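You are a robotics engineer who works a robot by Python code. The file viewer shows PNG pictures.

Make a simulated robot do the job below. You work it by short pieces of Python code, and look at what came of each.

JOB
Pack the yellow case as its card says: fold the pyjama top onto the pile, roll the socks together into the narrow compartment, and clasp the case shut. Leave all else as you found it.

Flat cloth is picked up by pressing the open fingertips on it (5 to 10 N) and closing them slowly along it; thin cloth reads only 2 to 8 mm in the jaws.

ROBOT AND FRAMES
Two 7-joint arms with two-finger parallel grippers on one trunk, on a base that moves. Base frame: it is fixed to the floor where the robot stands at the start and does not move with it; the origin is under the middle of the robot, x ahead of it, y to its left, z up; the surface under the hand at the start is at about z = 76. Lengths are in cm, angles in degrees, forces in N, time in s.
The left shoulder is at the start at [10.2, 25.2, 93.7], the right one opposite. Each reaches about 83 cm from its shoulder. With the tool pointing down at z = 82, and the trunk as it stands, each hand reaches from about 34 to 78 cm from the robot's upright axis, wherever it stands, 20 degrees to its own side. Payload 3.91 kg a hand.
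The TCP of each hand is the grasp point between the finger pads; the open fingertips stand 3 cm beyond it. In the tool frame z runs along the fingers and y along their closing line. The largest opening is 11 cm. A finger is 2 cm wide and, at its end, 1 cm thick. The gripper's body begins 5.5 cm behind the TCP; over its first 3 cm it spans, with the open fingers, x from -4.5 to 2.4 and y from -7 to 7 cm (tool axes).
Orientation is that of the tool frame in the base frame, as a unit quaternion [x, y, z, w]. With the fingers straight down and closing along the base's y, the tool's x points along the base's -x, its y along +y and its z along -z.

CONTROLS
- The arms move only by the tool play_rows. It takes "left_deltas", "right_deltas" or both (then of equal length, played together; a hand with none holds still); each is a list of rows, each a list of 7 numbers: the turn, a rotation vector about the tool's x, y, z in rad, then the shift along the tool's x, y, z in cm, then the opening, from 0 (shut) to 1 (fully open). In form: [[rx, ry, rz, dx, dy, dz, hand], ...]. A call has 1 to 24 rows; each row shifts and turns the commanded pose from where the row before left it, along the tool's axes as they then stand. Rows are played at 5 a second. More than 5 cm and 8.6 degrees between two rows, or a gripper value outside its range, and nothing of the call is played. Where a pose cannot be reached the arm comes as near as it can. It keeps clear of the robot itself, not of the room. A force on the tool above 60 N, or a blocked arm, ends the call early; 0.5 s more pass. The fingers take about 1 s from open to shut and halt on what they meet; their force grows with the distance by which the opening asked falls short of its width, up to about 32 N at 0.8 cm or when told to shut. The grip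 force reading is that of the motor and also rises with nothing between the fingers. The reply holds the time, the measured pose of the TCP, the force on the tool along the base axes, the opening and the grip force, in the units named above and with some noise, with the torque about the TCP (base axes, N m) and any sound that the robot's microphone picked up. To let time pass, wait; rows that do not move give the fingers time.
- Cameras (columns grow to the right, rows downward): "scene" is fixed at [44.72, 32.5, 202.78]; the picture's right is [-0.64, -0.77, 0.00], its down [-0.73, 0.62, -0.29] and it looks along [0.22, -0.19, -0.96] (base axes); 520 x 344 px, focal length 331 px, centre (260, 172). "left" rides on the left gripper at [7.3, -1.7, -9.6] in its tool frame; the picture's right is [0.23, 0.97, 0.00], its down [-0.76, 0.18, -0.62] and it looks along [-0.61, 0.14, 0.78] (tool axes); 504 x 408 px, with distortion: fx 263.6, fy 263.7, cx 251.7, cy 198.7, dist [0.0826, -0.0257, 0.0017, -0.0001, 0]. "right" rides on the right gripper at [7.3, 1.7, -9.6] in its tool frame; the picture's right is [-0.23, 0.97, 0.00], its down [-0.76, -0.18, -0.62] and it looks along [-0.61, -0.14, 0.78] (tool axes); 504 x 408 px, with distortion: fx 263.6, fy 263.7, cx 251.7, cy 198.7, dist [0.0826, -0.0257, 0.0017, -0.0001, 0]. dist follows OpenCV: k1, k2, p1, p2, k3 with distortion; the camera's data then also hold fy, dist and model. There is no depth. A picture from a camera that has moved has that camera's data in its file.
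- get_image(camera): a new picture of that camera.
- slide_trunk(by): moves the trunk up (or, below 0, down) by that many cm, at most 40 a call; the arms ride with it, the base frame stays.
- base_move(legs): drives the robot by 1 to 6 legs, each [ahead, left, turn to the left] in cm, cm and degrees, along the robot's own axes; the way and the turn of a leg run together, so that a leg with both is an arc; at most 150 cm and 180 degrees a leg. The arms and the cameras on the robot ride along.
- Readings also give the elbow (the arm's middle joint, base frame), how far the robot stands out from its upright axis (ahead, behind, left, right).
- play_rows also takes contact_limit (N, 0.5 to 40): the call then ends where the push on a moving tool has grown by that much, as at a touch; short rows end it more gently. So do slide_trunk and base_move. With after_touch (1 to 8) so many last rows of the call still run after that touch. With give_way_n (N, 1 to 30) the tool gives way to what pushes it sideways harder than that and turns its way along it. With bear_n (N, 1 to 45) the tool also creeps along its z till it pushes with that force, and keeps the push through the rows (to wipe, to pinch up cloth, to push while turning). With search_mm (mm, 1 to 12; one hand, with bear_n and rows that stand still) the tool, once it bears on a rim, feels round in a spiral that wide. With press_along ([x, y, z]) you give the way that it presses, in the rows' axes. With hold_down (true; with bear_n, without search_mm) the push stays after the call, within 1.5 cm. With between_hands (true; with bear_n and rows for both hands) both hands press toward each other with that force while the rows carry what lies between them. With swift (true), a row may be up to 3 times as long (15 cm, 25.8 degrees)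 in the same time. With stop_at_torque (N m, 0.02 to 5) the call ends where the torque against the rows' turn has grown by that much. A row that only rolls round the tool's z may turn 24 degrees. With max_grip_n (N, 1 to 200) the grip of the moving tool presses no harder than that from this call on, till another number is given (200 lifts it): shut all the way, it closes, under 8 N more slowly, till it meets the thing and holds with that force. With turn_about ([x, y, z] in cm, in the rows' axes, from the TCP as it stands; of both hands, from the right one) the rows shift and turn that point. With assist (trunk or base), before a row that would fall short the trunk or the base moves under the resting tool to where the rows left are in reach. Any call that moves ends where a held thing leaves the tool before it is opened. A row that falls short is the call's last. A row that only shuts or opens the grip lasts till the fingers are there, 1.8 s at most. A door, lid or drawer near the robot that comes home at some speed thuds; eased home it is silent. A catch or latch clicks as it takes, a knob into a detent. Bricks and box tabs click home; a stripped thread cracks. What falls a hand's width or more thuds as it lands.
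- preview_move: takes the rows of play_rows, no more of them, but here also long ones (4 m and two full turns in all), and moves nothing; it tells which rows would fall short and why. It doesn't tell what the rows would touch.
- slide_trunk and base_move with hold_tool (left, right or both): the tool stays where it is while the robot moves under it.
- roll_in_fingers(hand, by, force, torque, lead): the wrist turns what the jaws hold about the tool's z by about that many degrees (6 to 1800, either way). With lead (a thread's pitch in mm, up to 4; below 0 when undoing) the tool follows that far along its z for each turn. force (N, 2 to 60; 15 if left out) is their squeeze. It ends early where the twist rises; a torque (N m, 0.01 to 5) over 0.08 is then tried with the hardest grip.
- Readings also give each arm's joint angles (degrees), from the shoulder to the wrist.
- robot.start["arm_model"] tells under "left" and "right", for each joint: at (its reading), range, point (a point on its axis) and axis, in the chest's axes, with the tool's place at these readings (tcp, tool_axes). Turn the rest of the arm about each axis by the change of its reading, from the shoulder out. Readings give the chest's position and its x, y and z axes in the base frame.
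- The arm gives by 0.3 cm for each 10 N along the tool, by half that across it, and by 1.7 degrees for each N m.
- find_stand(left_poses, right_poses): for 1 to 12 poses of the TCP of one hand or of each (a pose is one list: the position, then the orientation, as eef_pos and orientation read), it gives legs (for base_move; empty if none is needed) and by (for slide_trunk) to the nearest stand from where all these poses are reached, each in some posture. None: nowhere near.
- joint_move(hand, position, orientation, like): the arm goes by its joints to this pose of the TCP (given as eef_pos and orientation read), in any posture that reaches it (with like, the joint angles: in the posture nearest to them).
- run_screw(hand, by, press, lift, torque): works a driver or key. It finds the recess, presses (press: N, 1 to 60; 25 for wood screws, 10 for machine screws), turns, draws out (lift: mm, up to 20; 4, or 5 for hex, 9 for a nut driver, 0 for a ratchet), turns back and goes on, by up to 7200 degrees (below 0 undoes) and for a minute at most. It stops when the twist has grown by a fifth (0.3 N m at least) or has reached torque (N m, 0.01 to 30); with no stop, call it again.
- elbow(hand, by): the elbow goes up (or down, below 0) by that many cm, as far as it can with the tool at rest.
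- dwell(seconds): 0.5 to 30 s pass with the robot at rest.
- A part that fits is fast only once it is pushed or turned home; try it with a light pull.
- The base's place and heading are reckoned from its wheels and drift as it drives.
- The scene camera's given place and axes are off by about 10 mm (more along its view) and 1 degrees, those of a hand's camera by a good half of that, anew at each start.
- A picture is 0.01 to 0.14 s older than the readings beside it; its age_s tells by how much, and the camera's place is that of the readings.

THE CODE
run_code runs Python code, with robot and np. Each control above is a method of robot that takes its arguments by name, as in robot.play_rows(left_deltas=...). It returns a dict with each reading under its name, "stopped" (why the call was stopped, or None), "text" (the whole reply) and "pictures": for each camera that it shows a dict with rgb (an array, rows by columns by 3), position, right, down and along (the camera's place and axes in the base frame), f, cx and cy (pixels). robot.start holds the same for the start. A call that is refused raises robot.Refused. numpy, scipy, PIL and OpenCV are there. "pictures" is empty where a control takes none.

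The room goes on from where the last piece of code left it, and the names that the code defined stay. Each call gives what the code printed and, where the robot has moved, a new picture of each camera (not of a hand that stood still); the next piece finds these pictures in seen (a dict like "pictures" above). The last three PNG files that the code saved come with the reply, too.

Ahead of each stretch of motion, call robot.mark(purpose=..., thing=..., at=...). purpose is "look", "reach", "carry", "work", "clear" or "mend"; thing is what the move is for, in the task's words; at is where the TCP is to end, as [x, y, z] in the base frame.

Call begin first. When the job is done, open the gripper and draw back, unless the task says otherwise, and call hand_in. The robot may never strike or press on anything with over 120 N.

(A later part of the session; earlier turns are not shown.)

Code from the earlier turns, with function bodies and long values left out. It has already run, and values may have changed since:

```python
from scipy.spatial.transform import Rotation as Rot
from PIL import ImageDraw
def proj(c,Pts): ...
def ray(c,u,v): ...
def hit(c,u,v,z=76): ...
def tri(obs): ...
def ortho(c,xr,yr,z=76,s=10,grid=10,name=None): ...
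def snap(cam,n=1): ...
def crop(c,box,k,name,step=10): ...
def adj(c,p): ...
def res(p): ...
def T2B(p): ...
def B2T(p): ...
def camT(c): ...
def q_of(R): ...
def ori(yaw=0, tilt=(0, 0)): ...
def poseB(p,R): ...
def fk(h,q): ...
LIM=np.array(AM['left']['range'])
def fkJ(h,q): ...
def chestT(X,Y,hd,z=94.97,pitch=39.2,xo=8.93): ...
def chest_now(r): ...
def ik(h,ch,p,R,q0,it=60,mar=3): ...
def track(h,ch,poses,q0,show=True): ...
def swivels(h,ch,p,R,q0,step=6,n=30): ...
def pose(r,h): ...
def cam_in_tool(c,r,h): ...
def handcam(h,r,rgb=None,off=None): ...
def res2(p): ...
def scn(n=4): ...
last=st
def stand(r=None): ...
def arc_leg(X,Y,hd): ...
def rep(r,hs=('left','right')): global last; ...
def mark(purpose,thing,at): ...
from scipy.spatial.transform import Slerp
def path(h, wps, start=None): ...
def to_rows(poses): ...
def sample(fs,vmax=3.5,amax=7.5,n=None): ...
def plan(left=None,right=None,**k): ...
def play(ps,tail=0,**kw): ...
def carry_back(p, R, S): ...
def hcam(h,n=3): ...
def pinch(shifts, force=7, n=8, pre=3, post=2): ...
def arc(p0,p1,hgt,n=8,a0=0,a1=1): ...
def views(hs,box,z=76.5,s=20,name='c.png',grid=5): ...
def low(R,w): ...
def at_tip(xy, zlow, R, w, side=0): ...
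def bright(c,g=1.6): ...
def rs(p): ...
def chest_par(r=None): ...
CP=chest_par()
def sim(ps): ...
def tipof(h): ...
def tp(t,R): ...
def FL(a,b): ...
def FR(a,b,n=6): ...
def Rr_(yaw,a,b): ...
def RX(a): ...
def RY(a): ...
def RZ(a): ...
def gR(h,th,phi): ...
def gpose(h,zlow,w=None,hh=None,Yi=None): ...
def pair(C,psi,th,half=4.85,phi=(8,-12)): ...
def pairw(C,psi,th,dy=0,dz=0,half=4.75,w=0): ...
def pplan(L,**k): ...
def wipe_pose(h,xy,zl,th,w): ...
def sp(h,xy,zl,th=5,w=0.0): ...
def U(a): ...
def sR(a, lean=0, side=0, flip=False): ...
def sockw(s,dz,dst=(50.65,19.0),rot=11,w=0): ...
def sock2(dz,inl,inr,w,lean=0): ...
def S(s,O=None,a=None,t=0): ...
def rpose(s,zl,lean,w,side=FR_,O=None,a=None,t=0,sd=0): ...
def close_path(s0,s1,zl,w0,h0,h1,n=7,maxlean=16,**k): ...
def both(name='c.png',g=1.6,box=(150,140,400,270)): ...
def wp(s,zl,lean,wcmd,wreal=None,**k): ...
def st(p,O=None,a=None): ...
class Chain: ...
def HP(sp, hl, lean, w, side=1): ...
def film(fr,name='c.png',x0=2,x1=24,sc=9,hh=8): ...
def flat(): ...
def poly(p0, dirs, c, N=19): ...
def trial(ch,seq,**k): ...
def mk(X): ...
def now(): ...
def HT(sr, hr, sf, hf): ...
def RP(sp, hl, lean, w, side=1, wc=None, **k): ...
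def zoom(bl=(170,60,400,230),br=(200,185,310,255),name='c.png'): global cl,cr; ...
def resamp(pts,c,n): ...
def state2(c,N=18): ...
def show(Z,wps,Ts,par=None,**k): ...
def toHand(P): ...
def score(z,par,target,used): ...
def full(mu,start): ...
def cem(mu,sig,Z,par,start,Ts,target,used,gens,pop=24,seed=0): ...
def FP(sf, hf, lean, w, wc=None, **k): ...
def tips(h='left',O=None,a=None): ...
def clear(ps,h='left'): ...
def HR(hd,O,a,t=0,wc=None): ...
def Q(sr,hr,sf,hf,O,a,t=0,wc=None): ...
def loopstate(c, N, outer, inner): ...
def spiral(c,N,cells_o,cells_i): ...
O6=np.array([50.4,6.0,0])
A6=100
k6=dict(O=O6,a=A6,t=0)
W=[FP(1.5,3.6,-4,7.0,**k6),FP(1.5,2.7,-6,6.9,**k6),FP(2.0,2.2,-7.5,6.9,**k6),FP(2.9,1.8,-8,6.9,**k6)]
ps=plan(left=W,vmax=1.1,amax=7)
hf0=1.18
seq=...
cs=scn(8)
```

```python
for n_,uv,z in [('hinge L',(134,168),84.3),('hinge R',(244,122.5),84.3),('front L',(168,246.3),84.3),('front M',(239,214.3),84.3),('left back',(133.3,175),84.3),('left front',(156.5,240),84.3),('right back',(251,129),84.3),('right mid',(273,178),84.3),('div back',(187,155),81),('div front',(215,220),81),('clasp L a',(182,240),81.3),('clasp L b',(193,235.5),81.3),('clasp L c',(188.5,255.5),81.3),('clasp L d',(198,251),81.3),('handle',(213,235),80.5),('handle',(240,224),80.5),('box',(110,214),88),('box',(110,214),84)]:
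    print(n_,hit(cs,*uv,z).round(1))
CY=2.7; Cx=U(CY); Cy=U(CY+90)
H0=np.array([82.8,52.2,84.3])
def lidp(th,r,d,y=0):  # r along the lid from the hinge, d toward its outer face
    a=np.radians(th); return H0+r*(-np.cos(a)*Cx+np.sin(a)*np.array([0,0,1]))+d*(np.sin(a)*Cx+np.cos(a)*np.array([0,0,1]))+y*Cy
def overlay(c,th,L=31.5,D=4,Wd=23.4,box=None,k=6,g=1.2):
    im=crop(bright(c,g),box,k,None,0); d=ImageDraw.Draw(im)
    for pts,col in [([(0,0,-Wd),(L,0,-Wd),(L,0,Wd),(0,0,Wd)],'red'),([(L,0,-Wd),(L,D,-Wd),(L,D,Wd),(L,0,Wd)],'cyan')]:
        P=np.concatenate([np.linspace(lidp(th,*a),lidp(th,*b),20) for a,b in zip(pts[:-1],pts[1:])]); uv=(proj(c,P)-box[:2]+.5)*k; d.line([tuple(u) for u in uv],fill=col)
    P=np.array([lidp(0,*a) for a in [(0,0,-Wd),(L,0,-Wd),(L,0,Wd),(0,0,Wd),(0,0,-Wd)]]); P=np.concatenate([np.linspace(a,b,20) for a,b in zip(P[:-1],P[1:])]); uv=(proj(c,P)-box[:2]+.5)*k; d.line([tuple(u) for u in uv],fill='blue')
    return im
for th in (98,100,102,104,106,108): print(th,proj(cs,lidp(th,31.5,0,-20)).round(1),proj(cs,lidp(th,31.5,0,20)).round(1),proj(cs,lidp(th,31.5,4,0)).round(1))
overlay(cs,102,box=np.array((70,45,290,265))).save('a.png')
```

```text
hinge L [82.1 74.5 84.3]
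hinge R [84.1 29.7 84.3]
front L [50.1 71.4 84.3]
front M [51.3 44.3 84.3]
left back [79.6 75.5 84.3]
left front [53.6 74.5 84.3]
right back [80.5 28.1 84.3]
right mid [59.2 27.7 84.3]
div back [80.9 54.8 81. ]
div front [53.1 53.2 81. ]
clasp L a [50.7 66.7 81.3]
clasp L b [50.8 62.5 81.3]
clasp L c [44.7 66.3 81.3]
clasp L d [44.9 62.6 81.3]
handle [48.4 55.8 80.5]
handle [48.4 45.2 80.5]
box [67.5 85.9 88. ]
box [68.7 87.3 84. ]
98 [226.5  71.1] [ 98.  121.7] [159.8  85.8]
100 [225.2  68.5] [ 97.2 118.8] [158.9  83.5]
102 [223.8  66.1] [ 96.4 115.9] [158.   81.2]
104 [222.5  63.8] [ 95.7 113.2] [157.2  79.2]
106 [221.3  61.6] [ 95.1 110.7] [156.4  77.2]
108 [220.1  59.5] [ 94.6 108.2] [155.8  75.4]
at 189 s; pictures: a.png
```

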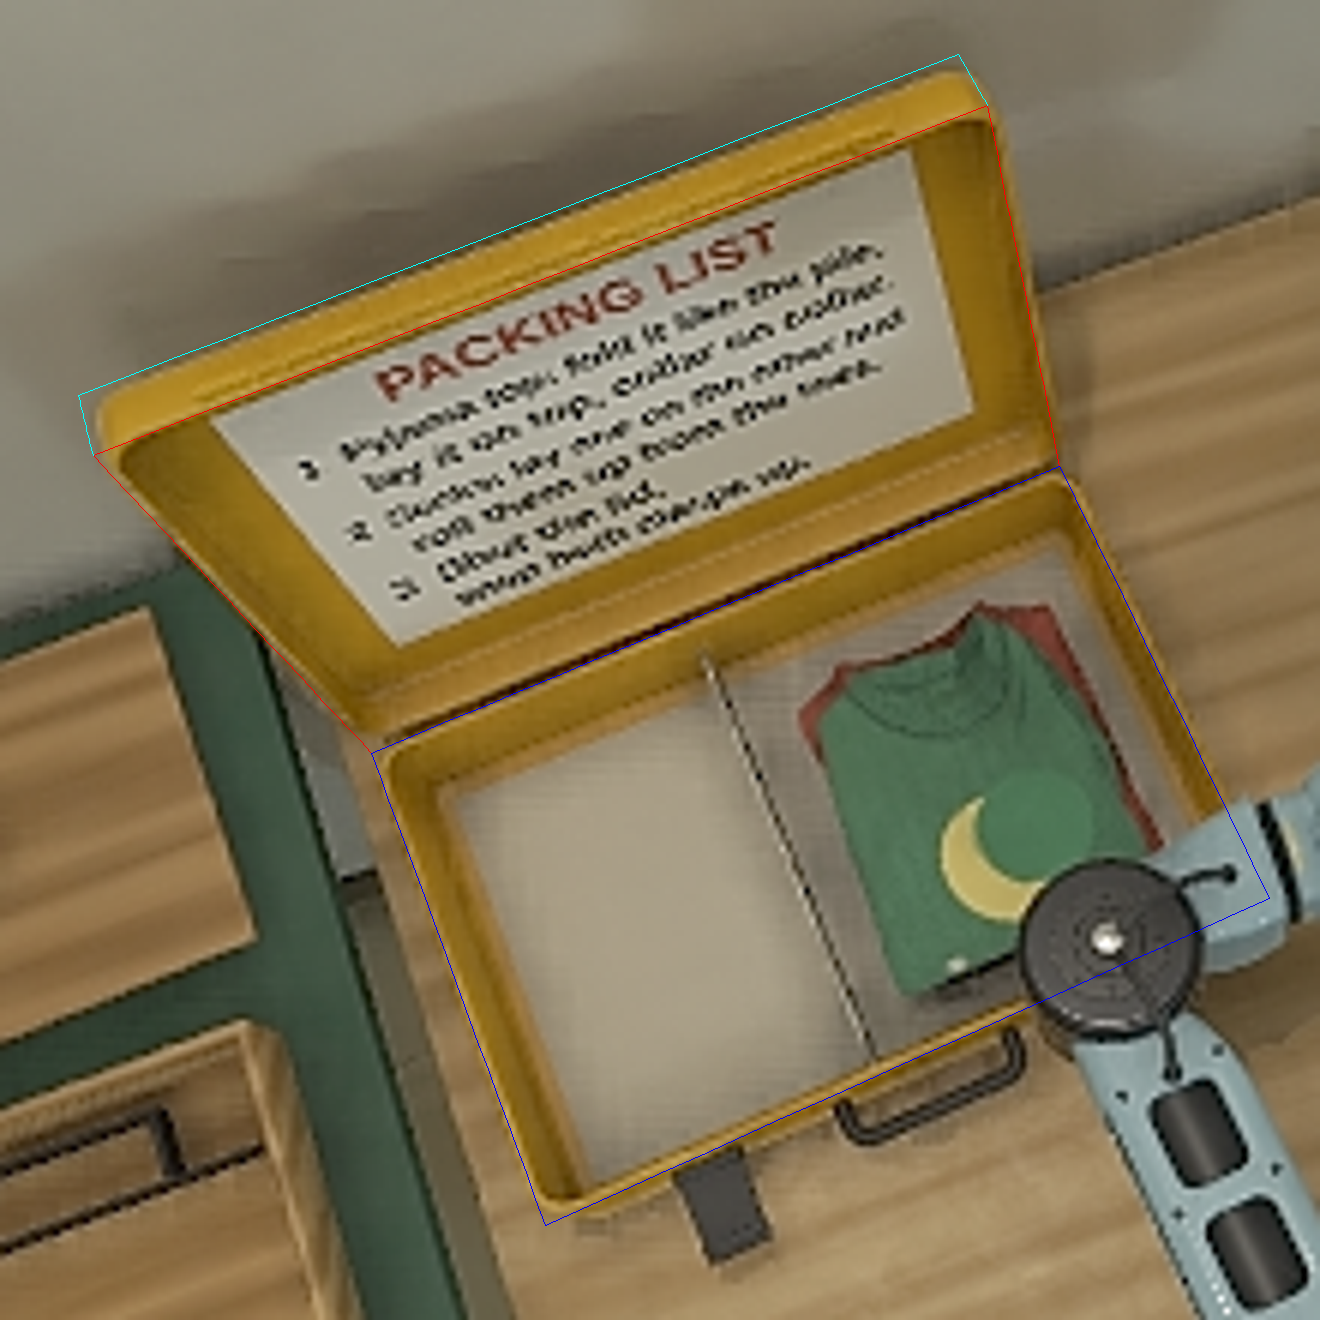

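```python
A7=180+CY; O7=np.array([73.5,62.2,0]); FL=0.8  # floor of the case over the table
def CF(s,hf,lean,w=1.45,wc=1.0,a=A7): 
    p,R,_=FP(0,hf+FL,lean,w,O=np.r_[S(s,O7,A7),0],a=a); return (p,R,wc)
LL=32.0; DD=4.0
def lidpose(th,beta,y=4,play_=.8,depth=None):
    R=sR(A7,90-beta,0,True); z=R.apply([0,0,1]); u=R.apply([0,1,0])   # u: from the lower to the upper finger
    P=np.array([lidp(th,LL,0,y),lidp(th,LL-.5,0,y),lidp(th,LL,DD,y)]); uu=P@u; zz=P@z
    lo=uu[:2].min(); hi=uu[2]; tipz=max(zz[2]+1.3,zz[1]+2.0) if depth is None else zz[0]+depth
    return P[0]+(tipz-3-zz[0])*z+((lo+hi)/2-uu[0])*u,R,hi-lo+play_
def claspR(gam,beta,roll=0): return RZ(gam)*RY(-(90-beta))*ori(roll)
def chestZ(St,z): f=(z-104.43)/9.46; return chestT(*St,z=z,pitch=33.95-5.25*f,xo=6.29-2.64*f)
roll_poses=[CF(6,9,18),CF(0,3.8,18),CF(3,3.3,46),CF(4.6,1.6,46),CF(10,1.5,10,5)]
def chk(h,ch,poses,q0,lab):
    P=[poses[0][:2]]
    for a,b in zip(poses[:-1],poses[1:]):
        sl=Slerp([0,1],Rot.concatenate([a[1],b[1]])); P+=[(a[0]+(b[0]-a[0])*t,sl(t)) for t in np.linspace(0,1,5)[1:]]
    o=track(h,ch,P,q0,False); Qs=np.array([x[0] for x in o]); d=np.array([np.linalg.norm(x[2][5]-x[2][1]) for x in o]); E=np.array([x[2][3] for x in o])
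    print('  %-6s err %.1f dist %.0f-%.0f margin %s elbow'%(lab,max(x[1] for x in o),d.min(),d.max(),np.minimum(Qs-LIM[:,0],LIM[:,1]-Qs).min(0).round(0).astype(int)),E.min(0).round(0),E.max(0).round(0)); return o[-1][0]
pl,Rl=pose(last,'left'); pr,Rr=pose(last,'right')
for St,z in [((19,21,0),104.5),((19,21,0),114),((19,21,0),124),((21,21,5),124),((16,21,-5),120),((19,18,0),124)]:
    print(St,z); ch=chestZ(St,z)
    q=chk('left',ch,[(np.array([62,30,100.]),sR(120,10,0,True))]+roll_poses,last['left_joint angles'],'roll')
    q=chk('left',ch,[roll_poses[-1],(np.array([76,58,118.]),sR(A7,35,0,True))]+[lidpose(t,b) for t,b in[(101,58),(80,55),(55,48),(30,42),(4,38)]],q,'lid')
    Rc=claspR(-5,45,90); q=chk('left',ch,[lidpose(4,38),(tp([45,64.5,80],Rc),Rc),(tp([50,64.5,86.3],Rc),Rc)],q,'claspL')
    Rc=claspR(10,45,180); chk('right',ch,[(np.array([60,0,100.]),Rr),(tp([46,36,80],Rc),Rc),(tp([51.5,36.2,86.3],Rc),Rc)],last['right_joint angles'],'claspR')
print(sR(A7,45,0,True).as_matrix().round(2)); print(claspR(-5,45,90).as_matrix().round(2))
```

```text
(19, 21, 0) 104.5
  roll   err 0.0 dist 32-43 margin [38 56 61 12 20 17 16] elbow [ 30.  62. 102.] [ 56.  79. 109.]
  lid    err 11.8 dist 28-61 margin [ 3 25 25  4 55 10 23] elbow [16. 61. 93.] [ 55.  80. 115.]
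  claspL err 11.8 dist 28-28 margin [ 9  7 26  4 68 56  3] elbow [ 8. 70. 91.] [ 16.  76. 124.]
  claspR err 8.1 dist 29-40 margin [ 31  15  45   8  40  17 110] elbow [ 48. -30. 100.] [ 59.   3. 112.]
(19, 21, 0) 114
  roll   err 0.0 dist 36-47 margin [50 57 57 21  3 26  5] elbow [ 31.  63. 108.] [ 53.  78. 114.]
  lid    err 9.4 dist 29-60 margin [18 33 10  6 29 19 23] elbow [ 14.  62. 107.] [ 53.  80. 119.]
  claspL err 10.6 dist 28-30 margin [34 10  5  4 17 90  3] elbow [  2.  70. 106.] [ 15.  78. 121.]
  claspR err 3.3 dist 31-41 margin [ 51   4  32  11  50   6 103] elbow [ 46. -30. 104.] [ 57.   9. 114.]
(19, 21, 0) 124
  roll   err 3.1 dist 40-53 margin [63 57 52 30  9 36 11] elbow [ 34.  62. 114.] [ 51.  76. 120.]
  lid    err 9.7 dist 30-60 margin [49 57 39  8 23 37 15] elbow [ 24.  63. 115.] [ 51.  79. 126.]
  claspL err 9.7 dist 29-38 margin [58  4 45  7  8  5  3] elbow [ 7. 38. 91.] [ 38.  79. 119.]
  claspR err 0.0 dist 36-47 margin [64  7 28 20 59 16 96] elbow [ 44. -29. 103.] [ 53.   7. 120.]
(21, 21, 5) 124
  roll   err 0.0 dist 40-53 margin [63 51 54 30  3 36 16] elbow [ 25.  62. 101.] [ 51.  76. 120.]
  lid    err 9.6 dist 30-60 margin [67 45 80  8 25 15 20] elbow [ 22.  60. 104.] [ 52.  79. 120.]
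  claspL err 10.9 dist 29-43 margin [55  9 61  7  4 14  5] elbow [ 5. 40. 91.] [ 33.  79. 118.]
  claspR err 0.0 dist 32-47 margin [ 65   9  28  14  60  10 100] elbow [ 46. -30. 102.] [ 57.   9. 121.]
(16, 21, -5) 120
  roll   err 3.1 dist 39-51 margin [58 63 54 28 14 32 12] elbow [ 33.  62. 113.] [ 51.  77. 118.]
  lid    err 9.0 dist 30-61 margin [36 46 13  8 29 30 21] elbow [ 21.  62. 113.] [ 51.  79. 123.]
  claspL err 10.2 dist 29-32 margin [36  5  4  7 29 73  5] elbow [  1.  70. 109.] [ 21.  79. 120.]
  claspR err 0.0 dist 37-47 margin [58  5 31 25 55 17 93] elbow [ 42. -27. 102.] [ 50.   6. 118.]
(19, 18, 0) 124
  roll   err 0.0 dist 39-54 margin [63 62 53 29  3 37 17] elbow [ 27.  62. 106.] [ 49.  73. 120.]
  lid    err 8.7 dist 28-61 margin [39 51 11  5 17 22 13] elbow [ 21.  58. 108.] [ 51.  77. 123.]
  claspL err 10.2 dist 28-36 margin [46 26  4  5 17 68  8] elbow [  7.  73. 120.] [ 21.  77. 123.]
  claspR err 0.0 dist 37-50 margin [64  4 29 24 59 17 96] elbow [ 44. -30. 102.] [ 54.   6. 120.]
[[-0.05  0.71  0.71]
 [ 1.    0.03  0.03]
 [-0.    0.71 -0.71]]
[[-0.09 -0.7   0.7 ]
 [-1.    0.06 -0.06]
 [-0.   -0.71 -0.71]]
at 189 s; pictures: none, as the robot has not moved
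```

```python
WD=23.4; ez=np.array([0,0,1.])
def lidaxes(th):
    a=np.radians(th); return -np.cos(a)*Cx+np.sin(a)*ez, np.sin(a)*Cx+np.cos(a)*ez   # radial, outward normal
def sidepose(th,phi,r=26,psi=0,play_=.8,up=True,back=0,w=None):
    er,en=lidaxes(th); f=np.radians(phi); s_=np.radians(psi)
    z0=np.cos(s_)*Cy+np.sin(s_)*er; x=np.cos(s_)*er-np.sin(s_)*Cy; z=np.cos(f)*z0+np.sin(f)*en; u=np.cos(f)*en-np.sin(f)*z0
    x=x if up else -x; R=Rot.from_matrix(np.stack([x,np.cross(z,x),z],1))
    P=np.array([lidp(th,r,0,-WD),lidp(th,r,0,-WD+.5),lidp(th,r,DD,-WD)]); uu=P@u; zz=P@z
    tipz=max(zz[2]+1.6,zz[1]+2.0); lo=uu[:2].min(); hi=max(uu[2],(P[2]+z0*max(0,(tipz-zz[2]))/max(np.cos(f),.3))@u if phi<0 else -1e9)
    ww=hi-lo+play_ if w is None else w
    return P[0]+(tipz-3-back-zz[0])*z+(lo-play_/2+ww/2-uu[0])*u,R,ww
for St in [(10,15,15),(12,18,10),(8,14,20),(12,15,20),(14,18,15)]:
    print(St); ch=chestZ(St,104.5)
    q=chk('left',ch,[(np.array([58,30,100.]),sR(120,10,0,True))]+[(p-[3,0,0],R) for p,R,w in roll_poses],last['left_joint angles'],'roll')
    Rc=claspR(-5,45,90); q=chk('left',ch,[roll_poses[-1],(tp([45,64.5,80],Rc),Rc),(tp([50,64.5,86.3],Rc),Rc)],q,'claspL')
    for up in (True,False):
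        q=chk('right',ch,[(np.array([64,5,88.]),Rr)]+[sidepose(t,f,up=up,back=b) for t,f,b in[(101,35,8),(101,35,0),(80,25,0),(55,10,0),(30,-10,0),(4,-28,0),(4,-28,6)]],last['right_joint angles'],'lid %d'%up)
        for roll in (90,180,-90):
            Rc=claspR(25,45,roll); chk('right',ch,[sidepose(4,-28,up=up,back=6),(tp([46,36,80],Rc),Rc),(tp([51.5,36.2,86.3],Rc),Rc)],q,' cR %d'%roll)
print(sidepose(101,35)[1].as_matrix().round(2),sidepose(101,35)[0],sidepose(101,35)[2],Rr.as_matrix().round(2),last['right_joint angles'])
```

```text
(10, 15, 15)
  roll   err 0.0 dist 45-57 margin [38 41 64 42 35 17 40] elbow [22. 57. 98.] [ 40.  72. 109.]
  claspL err 7.5 dist 32-55 margin [23 35  8 12 65 34 10] elbow [ 4. 67. 99.] [ 32.  75. 115.]
  lid 1  err 0.0 dist 38-60 margin [11 33  4 27 55 29  4] elbow [ 52. -26. 103.] [ 56.  -3. 119.]
   cR 90 err 0.0 dist 37-39 margin [ 3  6  9 23 42 37  4] elbow [ 47. -21. 113.] [ 53.  12. 124.]
   cR 180 err 0.0 dist 29-39 margin [ 20  17  19   8 121   9   6] elbow [ 53. -21.  93.] [ 57.   7. 113.]
   cR -90 err 0.0 dist 31-39 margin [ 13   4  14  11 100  40   6] elbow [ 48. -21. 113.] [ 54.  13. 120.]
  lid 0  err 0.0 dist 38-61 margin [42 41 64 27 44 29 67] elbow [ 52. -26.  91.] [ 58.  -6. 106.]
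   cR 90 err 0.0 dist 31-39 margin [37 14 41 11 70 16 67] elbow [ 52. -22.  87.] [ 55.   9. 108.]
   cR 180 err 0.0 dist 33-39 margin [48 16 48 16 70 10 67] elbow [ 52. -22.  93.] [ 57.   8. 102.]
   cR -90 err 0.0 dist 37-39 margin [34 13 39 23 70 21 14] elbow [ 52. -22.  93.] [ 57.   9. 110.]
(12, 18, 10)
  roll   err 0.0 dist 40-52 margin [38 46 65 30 29 17 30] elbow [24. 60. 99.] [ 45.  76. 109.]
  claspL err 4.4 dist 27-50 margin [52 21 55  3 64 33  3] elbow [  8.  72. 100.] [ 33.  78. 122.]
  lid 1  err 12.6 dist 38-58 margin [21 39 20 25 54 28  4] elbow [ 51. -26. 103.] [ 57.  -7. 116.]
   cR 90 err 0.0 dist 35-38 margin [ 3  5 11 20 39 33  3] elbow [ 47. -21. 113.] [ 52.  13. 125.]
   cR 180 err 0.0 dist 28-38 margin [ 21  14  21   5 121   8   5] elbow [ 52. -21.  92.] [ 57.   8. 113.]
   cR -90 err 0.0 dist 30-38 margin [ 14   5  15   8 104  32   5] elbow [ 51. -21. 113.] [ 54.  12. 119.]
  lid 0  err 0.0 dist 38-60 margin [43 39 64 25 43 28 65] elbow [ 51. -26.  90.] [ 58.  -6. 106.]
   cR 90 err 0.0 dist 30-38 margin [37 11 41  8 68 15 65] elbow [ 51. -22.  86.] [ 55.  10. 108.]
   cR 180 err 0.0 dist 32-38 margin [49 14 47 13 68  8 65] elbow [ 51. -22.  92.] [ 57.   8. 102.]
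   cR -90 err 0.0 dist 35-38 margin [33 10 39 20 68 20 15] elbow [ 51. -22.  92.] [ 57.  10. 110.]
(8, 14, 20)
  roll   err 0.0 dist 49-61 margin [38 33 62 43 39 17 47] elbow [21. 55. 97.] [ 37.  70. 109.]
  claspL err 10.9 dist 35-59 margin [11 51 10 19 67 35 16] elbow [ 1. 63. 99.] [ 31.  74. 108.]
  lid 1  err 9.9 dist 38-58 margin [17 45 14 27 55 29  3] elbow [ 51. -26. 102.] [ 57.  -7. 116.]
   cR 90 err 0.0 dist 37-39 margin [ 3  9  6 23 43 40  4] elbow [ 46. -21. 113.] [ 53.  13. 124.]
   cR 180 err 0.0 dist 29-39 margin [ 17  22  15   7 121   9   4] elbow [ 53. -21.  94.] [ 57.   8. 113.]
   cR -90 err 0.0 dist 31-39 margin [ 13  10  11  10 100  39   4] elbow [ 48. -21. 113.] [ 54.  13. 120.]
  lid 0  err 0.0 dist 38-61 margin [42 47 65 27 44 29 66] elbow [ 51. -26.  91.] [ 57.  -6. 106.]
   cR 90 err 0.0 dist 31-39 margin [37 19 41 10 69 16 66] elbow [ 52. -22.  87.] [ 55.   9. 108.]
   cR 180 err 0.0 dist 33-39 margin [50 22 49 15 69  9 66] elbow [ 52. -22.  93.] [ 56.   7. 101.]
   cR -90 err 0.0 dist 37-39 margin [36 19 40 23 69 19 13] elbow [ 52. -22.  93.] [ 57.   9. 109.]
(12, 15, 20)
  roll   err 0.0 dist 45-57 margin [38 36 63 43 35 17 42] elbow [22. 57. 97.] [ 40.  72. 109.]
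  claspL err 13.0 dist 32-55 margin [45 17 47 12 65 34  4] elbow [ 6. 67. 99.] [ 32.  74. 122.]
  lid 1  err 0.6 dist 34-56 margin [14 56 13 18 54 31  3] elbow [ 54. -28. 103.] [ 61. -11. 114.]
   cR 90 err 0.0 dist 34-37 margin [ 4  8  7 16 42 30  4] elbow [ 50. -21. 114.] [ 56.  15. 124.]
   cR 180 err 1.9 dist 28-37 margin [ 14  16  13   5 113   9   4] elbow [ 56. -21.  90.] [ 61.  12. 114.]
   cR -90 err 0.0 dist 28-37 margin [ 12   8  11   4 101  30   4] elbow [ 52. -21. 114.] [ 58.  15. 118.]
  lid 0  err 0.0 dist 34-56 margin [38 55 60 18 44 31 74] elbow [ 54. -28.  92.] [ 61. -10. 107.]
   cR 90 err 0.0 dist 28-37 margin [36 15 40  4 73  9 74] elbow [ 55. -23.  86.] [ 58.  12. 109.]
   cR 180 err 0.0 dist 30-37 margin [49 18 47  8 73  4 74] elbow [ 55. -23.  95.] [ 60.  11. 102.]
   cR -90 err 0.0 dist 33-37 margin [33 14 39 16 73 16 20] elbow [ 55. -23.  95.] [ 61.  13. 110.]
(14, 18, 15)
  roll   err 0.0 dist 40-52 margin [38 40 64 30 29 17 32] elbow [24. 60. 98.] [ 44.  76. 109.]
  claspL err 6.0 dist 27-50 margin [37 22 33  3 64 32  4] elbow [ 8. 72. 99.] [ 33.  78. 121.]
  lid 1  err 0.7 dist 34-55 margin [15 54 15 16 54 30  3] elbow [ 53. -27. 103.] [ 61. -10. 114.]
   cR 90 err 0.0 dist 32-35 margin [ 3  6  7 13 40 26  4] elbow [ 51. -21. 112.] [ 56.  15. 124.]
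   cR 180 err 2.3 dist 27-35 margin [ 15  13  15   3 115   7   4] elbow [ 55. -21.  88.] [ 60.  12. 114.]
   cR -90 err 1.8 dist 28-35 margin [ 13   6  12   5 103  26   4] elbow [ 54. -21. 112.] [ 58.  15. 118.]
  lid 0  err 0.0 dist 34-56 margin [38 53 60 16 43 30 72] elbow [ 53. -27.  91.] [ 61. -10. 107.]
   cR 90 err 1.8 dist 28-35 margin [36 11 40  5 72  7 72] elbow [ 54. -23.  84.] [ 59.  13. 109.]
   cR 180 err 0.0 dist 28-35 margin [46 14 45  6 72  5 72] elbow [ 54. -23.  94.] [ 60.  12. 103.]
   cR -90 err 0.0 dist 32-35 margin [33 10 39 13 72 15 22] elbow [ 54. -23.  94.] [ 61.  14. 110.]
[[ 0.19  0.83  0.52]
 [ 0.01 -0.54  0.84]
 [ 0.98 -0.16 -0.11]] [ 90.56739465  29.0152837  109.49077399] 4.3633963953314945 [[ 0.57 -0.79 -0.23]
 [-0.73 -0.62  0.29]
 [-0.37 -0.   -0.93]] [118.8, 43.8, -84.2, 92.4, 108.2, -90.3, -84.1]
at 189 s; pictures: none, as the robot has not moved
```

```python
ST=(11,16,14); O7=np.array([71.0,62.2,0])
pT,RT_=carry_back([55,33,99],sR(135,14,0,True),ST); print(pT)
pl,Rl=pose(last,'left')
W=[(pl+[0,0,5],Rl,1.0,.25),(pl+[.6,1.5,12],sR(106,7,0,True),1.0,.6),(pT,RT_,1.0,1.0)]
mark('carry','sock roll to the narrow compartment',CF(4.6,1.6,46)[0])
ps=plan(left=W,vmax=2.6,amax=6); assert sim(ps); r=play(ps)
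print(last['left_width'],last['left_gripper_force'])
assert last['left_width']>1.0 and not r['stopped']
r=robot.base_move(legs=[arc_leg(*ST)]); rep(r)
cl=hcam('left'); crop(bright(cl,1.7),(0,0,504,300),3,'c.png',0)
```

```text
[53.26303212 13.07568795 99.        ]
left 8 rows; max err 0.00 min elbow Y 39.1 min elbow z 99.6 end q [130.  28. -72. 109. -83.  95. 114.] elbow [ 48.  46. 108.]
every row is in reach 
t 190.7 stopped None stand [ 6.1 11.4 -5.1] chest z 104.55
  left [53.24 12.96 98.92] z [ 0.11 -0.21 -0.97] y [ 0.42 -0.88  0.23] F [0.3 0.6 0.1] w 1.38 g 14.2 elb [ 48.  46. 107.] q [129, 28, -72, 109, -84, 96, 114]
  > left joints allow a turn about the tool's z of: [280.0, -60.0]
1.38 14.2
t 192.5 stopped None stand [11.1 15.9 13.3] chest z 104.45
  left [55.36 32.4  98.89] z [ 0.17 -0.17 -0.97] y [ 0.68 -0.7   0.24] F [0.1 0.3 0.1] w 1.34 g 13.2 elb [ 40.  62. 108.] q [130, 28, -72, 109, -84, 95, 114]
  right [66.07  8.6  84.97] z [-0.31  0.2  -0.93] y [-0.55 -0.83  0.  ] F [-0.4 -0.   0. ] w 11.01 g 0.1 elb [ 55. -21. 101.] q [119, 44, -84, 92, 108, -90, -84]
at 193 s; pictures: scene, right, left, c.png
```

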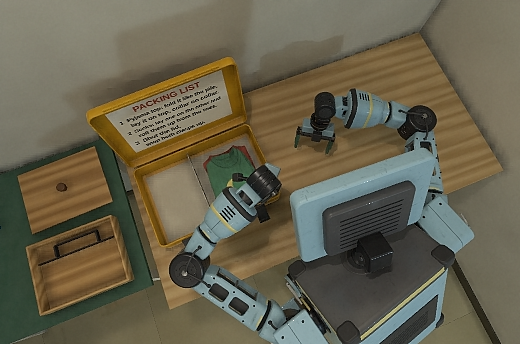

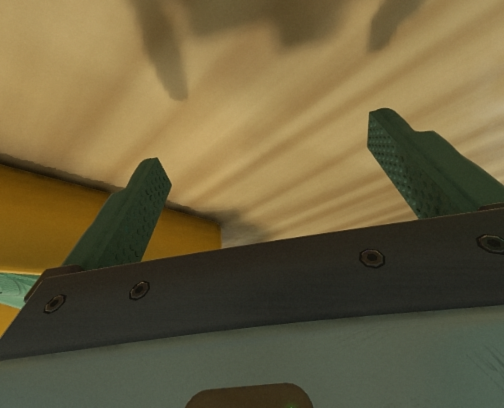

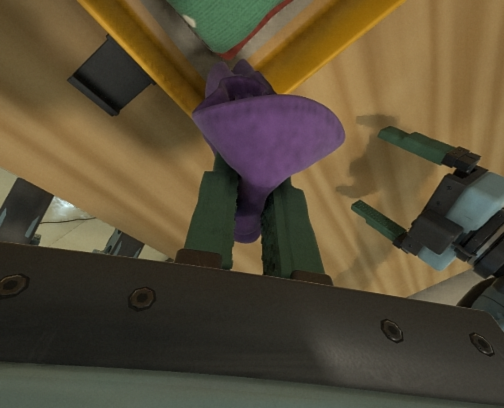

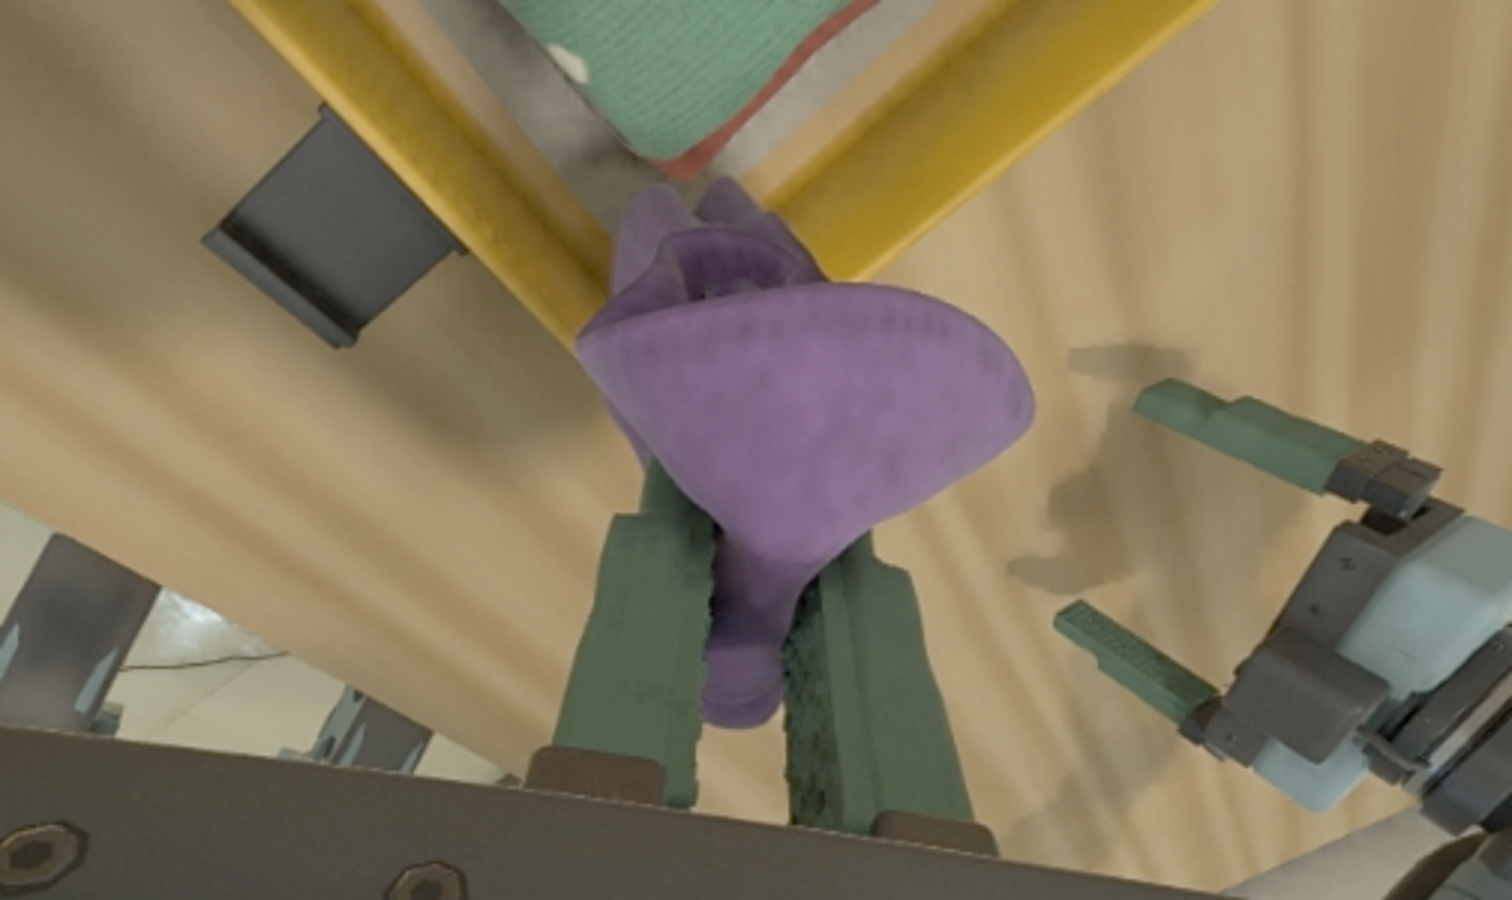

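```python
pl,Rl=pose(last,'left')
for uv in [(218,62),(242,60)]:
    d=Rl.inv().apply(ray(cl,*uv)); o=Rl.inv().apply(cl['position']-pl)
    print([ (o+d*(x-o[0])/d[0]).round(1) for x in (2.0,2.6,3.2)])
for n_,uv,z in [('clasp hinge a',(108,36),81.3),('hinge b',(155,84),81.3),('tip a',(68,80),81.3),('tip b',(113,115),81.3),('front rim',(80,2),84.3),('front rim',(190,114),84.3),('right rim',(403,2),84.3),('right rim',(288,92),84.3)]:
    print(n_,hit(cl,*uv,z).round(1))
cs=scn(); im=overlay(cl,101,L=32,box=np.array((0,0,504,300)),k=3,g=1.5); im.save('c.png')
```

```text
[array([ 2. , -3. , 13.5]), array([ 2.6, -2.8, 10.8]), array([ 3.2, -2.7,  8.1])]
[array([ 2. , -1.2, 16.3]), array([ 2.6, -1.3, 13.3]), array([ 3.2, -1.3, 10.2])]
clasp hinge a [51.1 38.8 81.3]
hinge b [51.3 34.3 81.3]
tip a [46.1 38.4 81.3]
tip b [46.3 34.5 81.3]
front rim [52.  40.9 84.3]
front rim [52.5 31.6 84.3]
right rim [71.3 28.1 84.3]
right rim [60.7 27.8 84.3]
at 196 s; pictures: c.png
```

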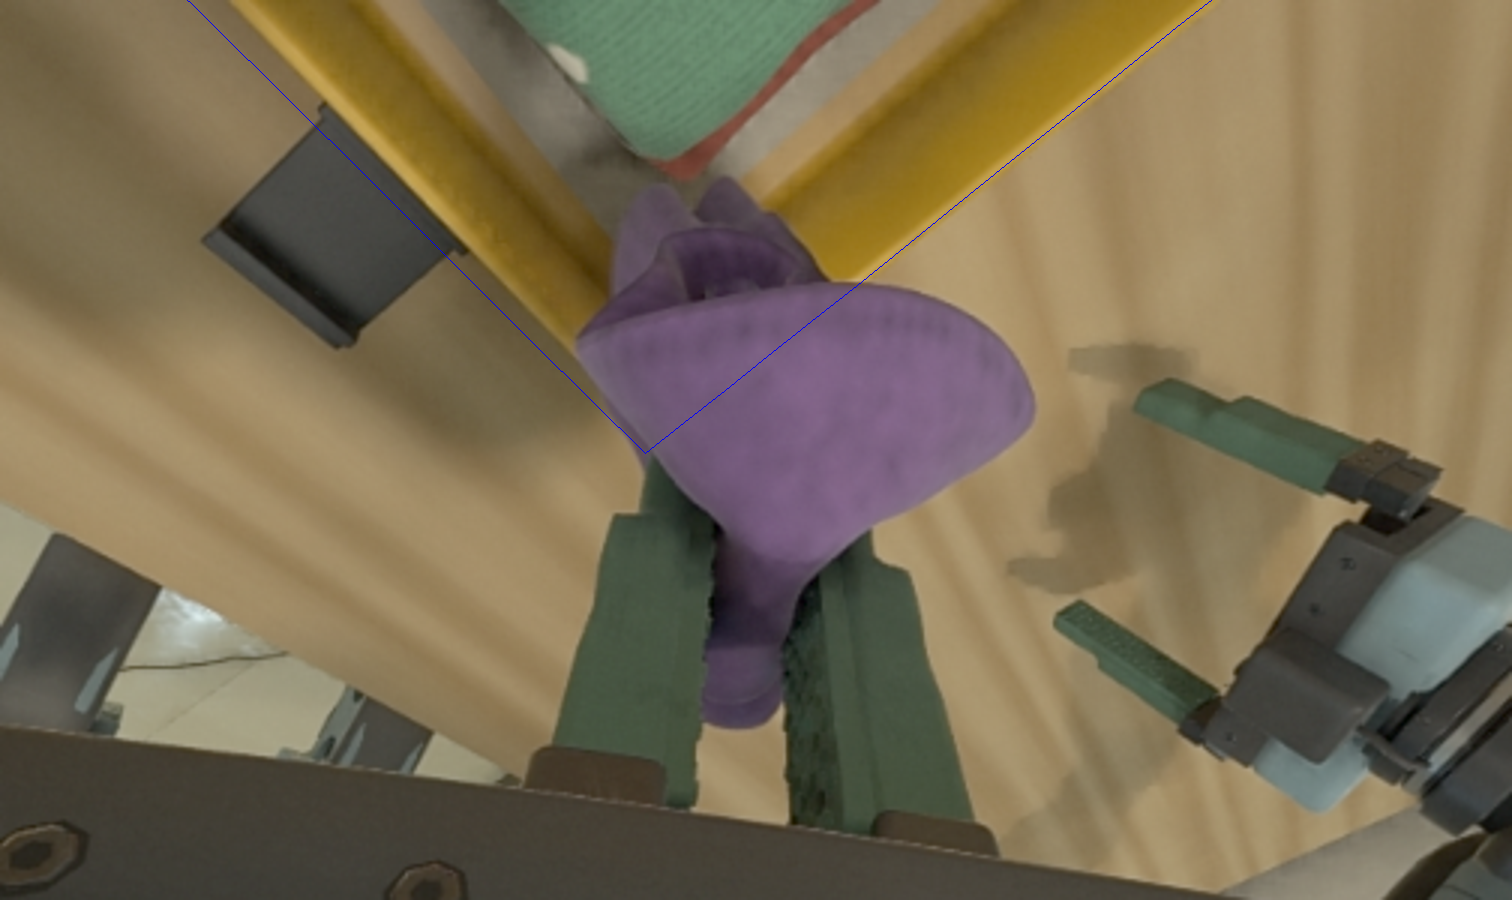

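```python
W=[(np.array([60.5,46,99.8]),sR(158,16,0,True),.9,.25),(np.array([63,58.5,98.3]),sR(178,18,0,True),.9,.5),CF(6.8,11,18,wc=.9)+(.72,),CF(5.6,7.6,18,wc=.9)+(.82,),CF(2.6,5.1,18,wc=.9)+(.92,),CF(0,3.8,20,wc=.9)+(1.0,)]
ps=plan(left=W,vmax=2.4,amax=6); assert sim(ps); print(clear(ps)); r=play(ps)
cl=hcam('left'); crop(bright(cl,1.7),(0,0,504,300),3,'c.png',0)
```

```text
left 20 rows; max err 0.05 min elbow Y 62.1 min elbow z 100.3 end q [ 116.   43.  -79.   74. -104.   75.  111.] elbow [ 34.  68. 100.]
every row is in reach 
arm clearance 10.7 elbow [ 34.  68. 100.] wrist [ 64.  62. 102.]
10.679920044272981
t 200.6 stopped None stand [11.1 15.9 13.3] chest z 104.39
  left [70.62 62.25 84.09] z [ 0.34  0.02 -0.94] y [0.94 0.04 0.34] F [0.1 0.4 0.1] w 1.28 g 13.8 elb [ 34.  68. 100.] q [116, 43, -79, 74, -104, 75, 111]
  > left joints allow a turn about the tool's z of: [280.0, -60.0]
at 201 s; pictures: scene, left, c.png
```

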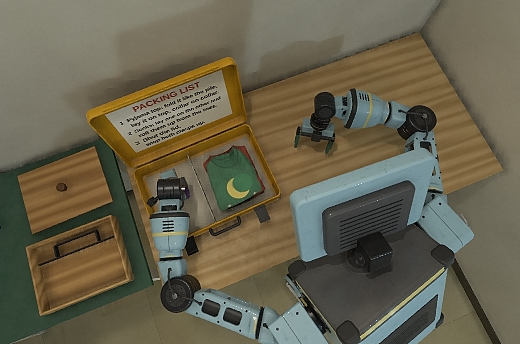

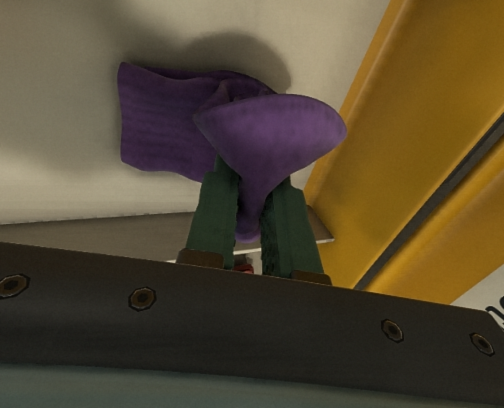

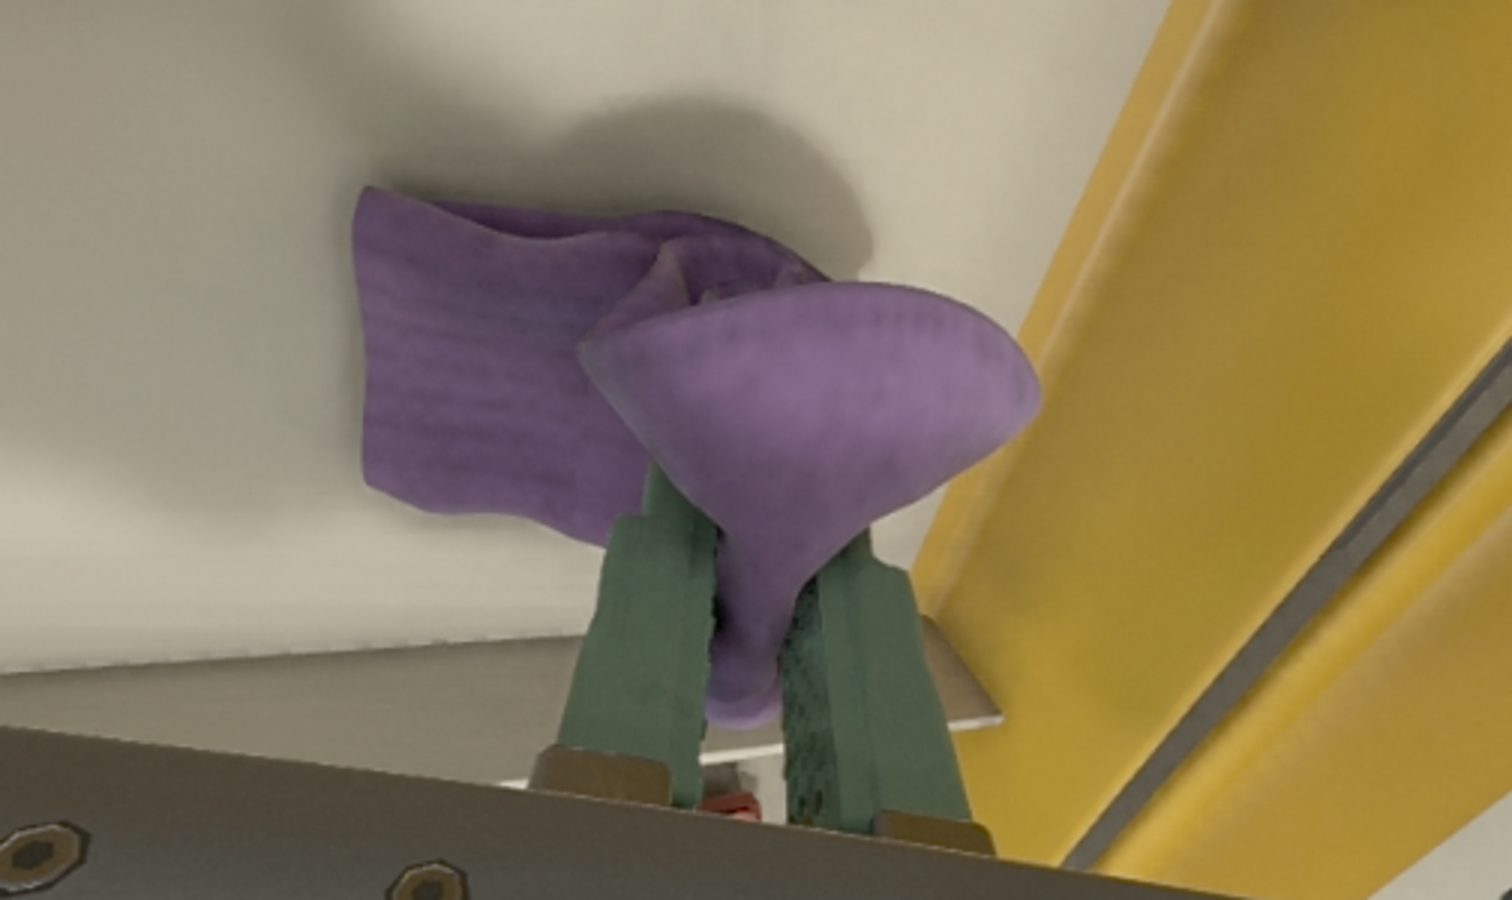

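```python
for z in (77.2,77.6,78.2):
    print(z,[st(hit(cl,*uv,z),O7,A7) for uv in [(122,62),(122,160),(222,70)]])
print('divider foot',[hit(cl,*uv,77).round(1) for uv in [(2,224),(190,212),(308,205)]],'back wall foot',[hit(cl,*uv,77).round(1) for uv in[(390,2),(305,190)]])
print('divider top',[hit(cl,*uv,81).round(1) for uv in [(168,261),(333,239)]])
W=[CF(1.2,3.9,34,wc=.9),CF(2.8,3.2,47,wc=.9),CF(4.2,1.6,47,wc=.9)]
ps=plan(left=W,vmax=1.2,amax=6); print(sim(ps)); clear(ps)
p,R,_=W[-1]
for n_,o in [('body corner',(-4.5,-7,-5.5)),('body corner',(2.4,-7,-5.5)),('body far',(2.4,-7,-8.5)),('camera',(7.3,-1.7,-9.6)),('cam housing',(10.5,-4.5,-8)),('cam housing',(10.5,-4.5,-12))]: print(n_,(p+R.apply(o)).round(1))
```

```text
77.2 [array([5.06, 2.9 , 1.  ]), array([ 5.44, -2.43,  1.  ]), array([0.3 , 3.31, 1.  ])]
77.6 [array([5.06, 3.02, 1.4 ]), array([ 5.42, -2.18,  1.4 ]), array([0.42, 3.41, 1.4 ])]
78.2 [array([5.05, 3.18, 2.  ]), array([ 5.4, -1.8,  2. ]), array([0.61, 3.56, 2.  ])]
divider foot [array([59.6, 54.5, 77. ]), array([70.2, 55. , 77. ]), array([81.3, 55.5, 77. ])] back wall foot [array([79.4, 70.5, 77. ]), array([80.1, 57.2, 77. ])]
divider top [array([68.2, 54.5, 81. ]), array([81.6, 55.1, 81. ])]
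left 7 rows; max err 0.02 min elbow Y 68.3 min elbow z 97.4 end q [ 103.   63.  -78.  106. -132.   48.  135.] elbow [23. 74. 97.]
every row is in reach 
True
arm clearance 4.1 elbow [23. 74. 97.] wrist [51. 61. 95.]
body corner [56.5 57.  80.4]
body corner [56.2 63.9 80.4]
body far [54.  63.8 82.4]
camera [56.6 68.8 87.1]
cam housing [55.7 72.  83.9]
cam housing [52.8 71.9 86.7]
at 201 s; pictures: scene
```

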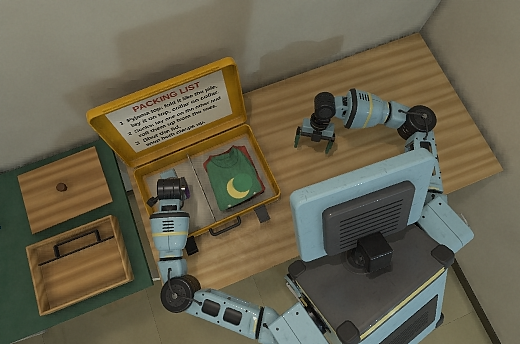

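```python
W=[CF(1.0,3.8,34,wc=.9),CF(2.4,3.1,47,wc=.9),CF(3.7,1.6,47,wc=.9)]
mark('work','socks: last turn, in the narrow compartment',W[-1][0])
ps=plan(left=W,vmax=1.2,amax=6); assert sim(ps); r=play(ps)
tips(O=O7,a=A7); cl=hcam('left'); crop(bright(cl,1.7),(0,0,504,300),3,'c.png',0)
```

```text
left 7 rows; max err 0.03 min elbow Y 68.3 min elbow z 97.3 end q [ 103.   62.  -78.  105. -132.   48.  135.] elbow [24. 74. 97.]
every row is in reach 
t 202.4 stopped None stand [11.1 15.9 13.3] chest z 104.48
  left [65.57 62.02 81.86] z [ 0.73  0.03 -0.69] y [0.69 0.04 0.73] F [0.2 0.4 0.4] w 1.25 g 13.7 elb [24. 74. 97.] q [103, 62, -78, 105, -132, 48, 134]
  > left joints allow a turn about the tool's z of: [340.0, -40.0]
front [3.68 0.06 3.15] rear [2.83 0.07 4.06]
at 202 s; pictures: scene, left, c.png
```

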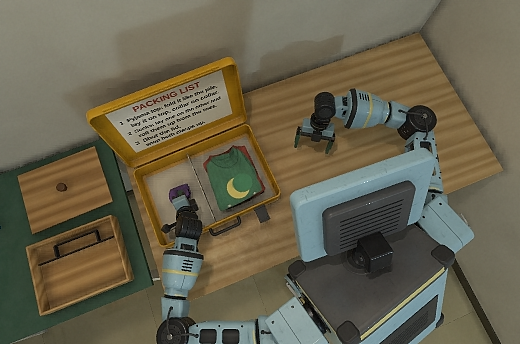

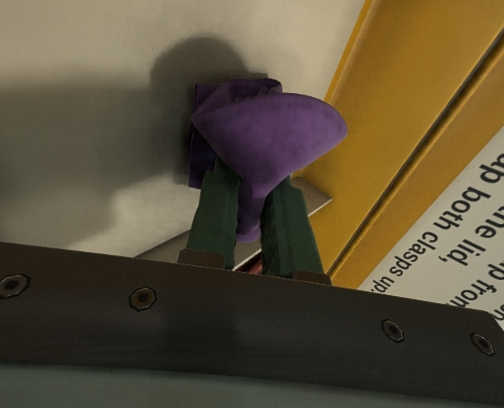

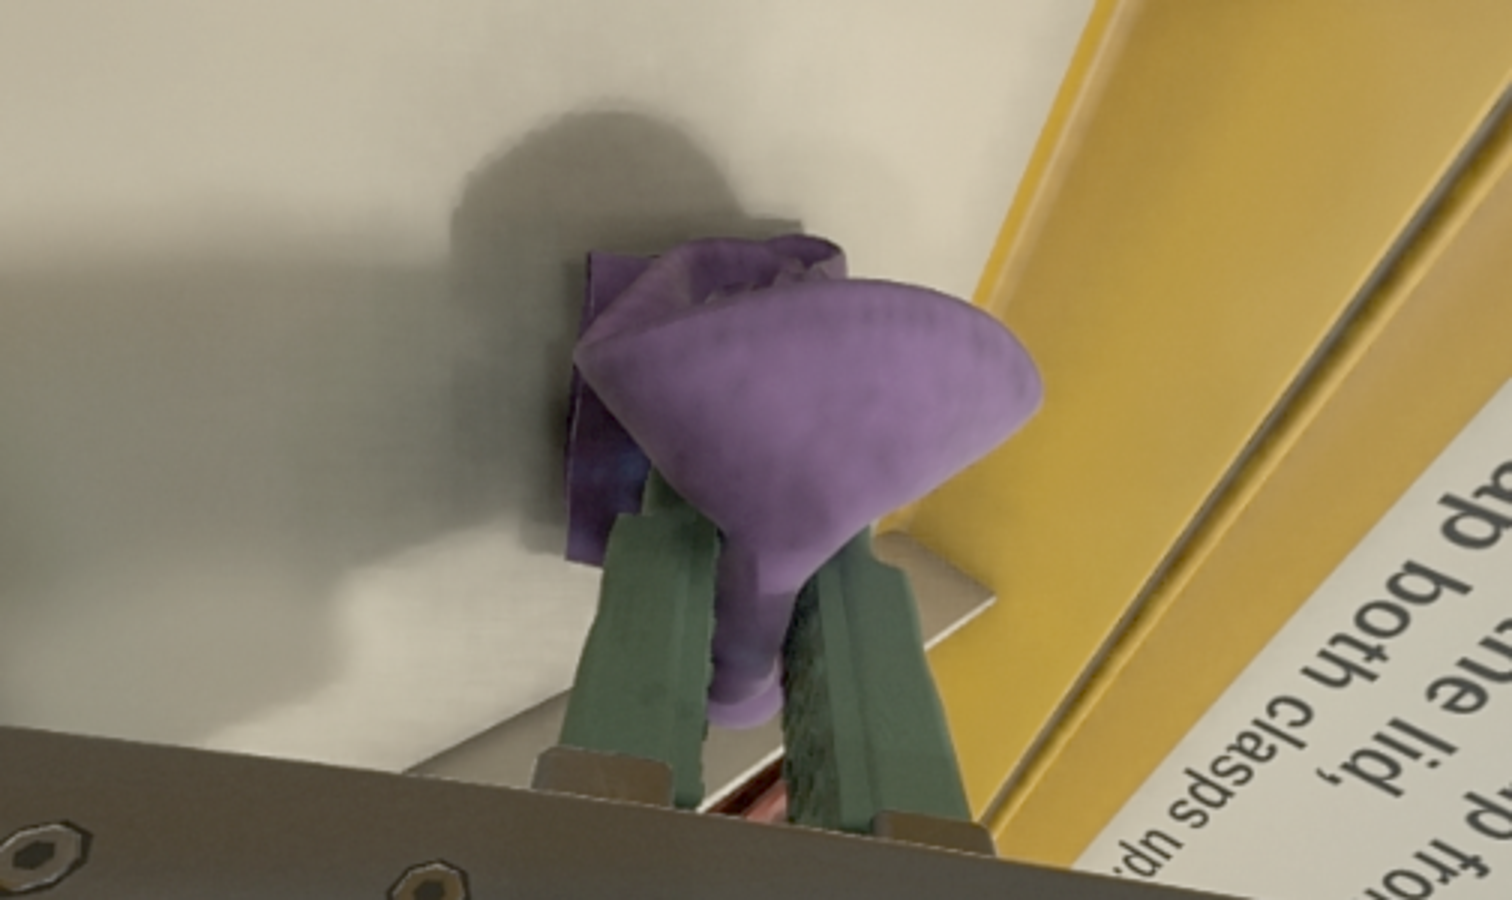

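```python
def QF(sr,hr,sf,hf): return Q(sr,hr+FL,sf,hf+FL,O7,A7)
W=[QF(3.1,3.3,5.3,1.2),QF(3.6,3.0,7.5,1.1),QF(4.4,2.7,9.4,1.4),QF(4.2,5.0,9.4,3.9),QF(4.4,7.5,9.6,6.3)]
for p,R,w in W: print((p+R.apply((2.4,-7,-8.5))).round(1),(p+R.apply((2.4,-7,-5.5))).round(1),round(w,1))
mark('clear','sock roll',W[-1][0])
ps=plan(left=W,vmax=1.3,amax=6.5); assert sim(ps); assert clear(ps)>1.5
r=play(ps); tips(O=O7,a=A7)
cl=hcam('left',5); crop(bright(cl,1.7),(130,0,450,220),5,'c.png',0)
a=ortho(cl,(56,76),(53,72),79,40,1); a.point(lambda v:min(255,v*1.5)).save('b.png')
```

```text
[53.7 63.8 83.3] [55.8 63.9 81.2] 3.0
[54.  63.8 86.7] [55.3 63.9 84. ] 4.3
[54.3 63.8 88.6] [55.1 63.9 85.7] 5.2
[54.9 63.8 91.4] [55.5 63.9 88.5] 5.3
[54.5 63.8 93.7] [55.2 63.9 90.8] 5.3
left 10 rows; max err 0.04 min elbow Y 71.0 min elbow z 97.4 end q [119.  51. -79.  89. -99.  86. 116.] elbow [ 30.  71. 102.]
every row is in reach 
arm clearance 4.3 elbow [ 30.  71. 102.] wrist [ 59.  62. 106.]
t 204.9 stopped None stand [11.1 15.9 13.3] chest z 104.45
  left [63.36 61.74 86.93] z [ 0.22  0.02 -0.97] y [0.97 0.05 0.22] F [0.1 0.7 0.4] w 5.22 g 0.2 elb [ 30.  71. 102.] q [118, 51, -78, 89, -100, 86, 117]
  > left joints allow a turn about the tool's z of: [290.0, -50.0]
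front [ 9.53 -0.08  7.22] rear [ 4.44 -0.09  8.39]
at 205 s; pictures: scene, left, c.png, b.png
```

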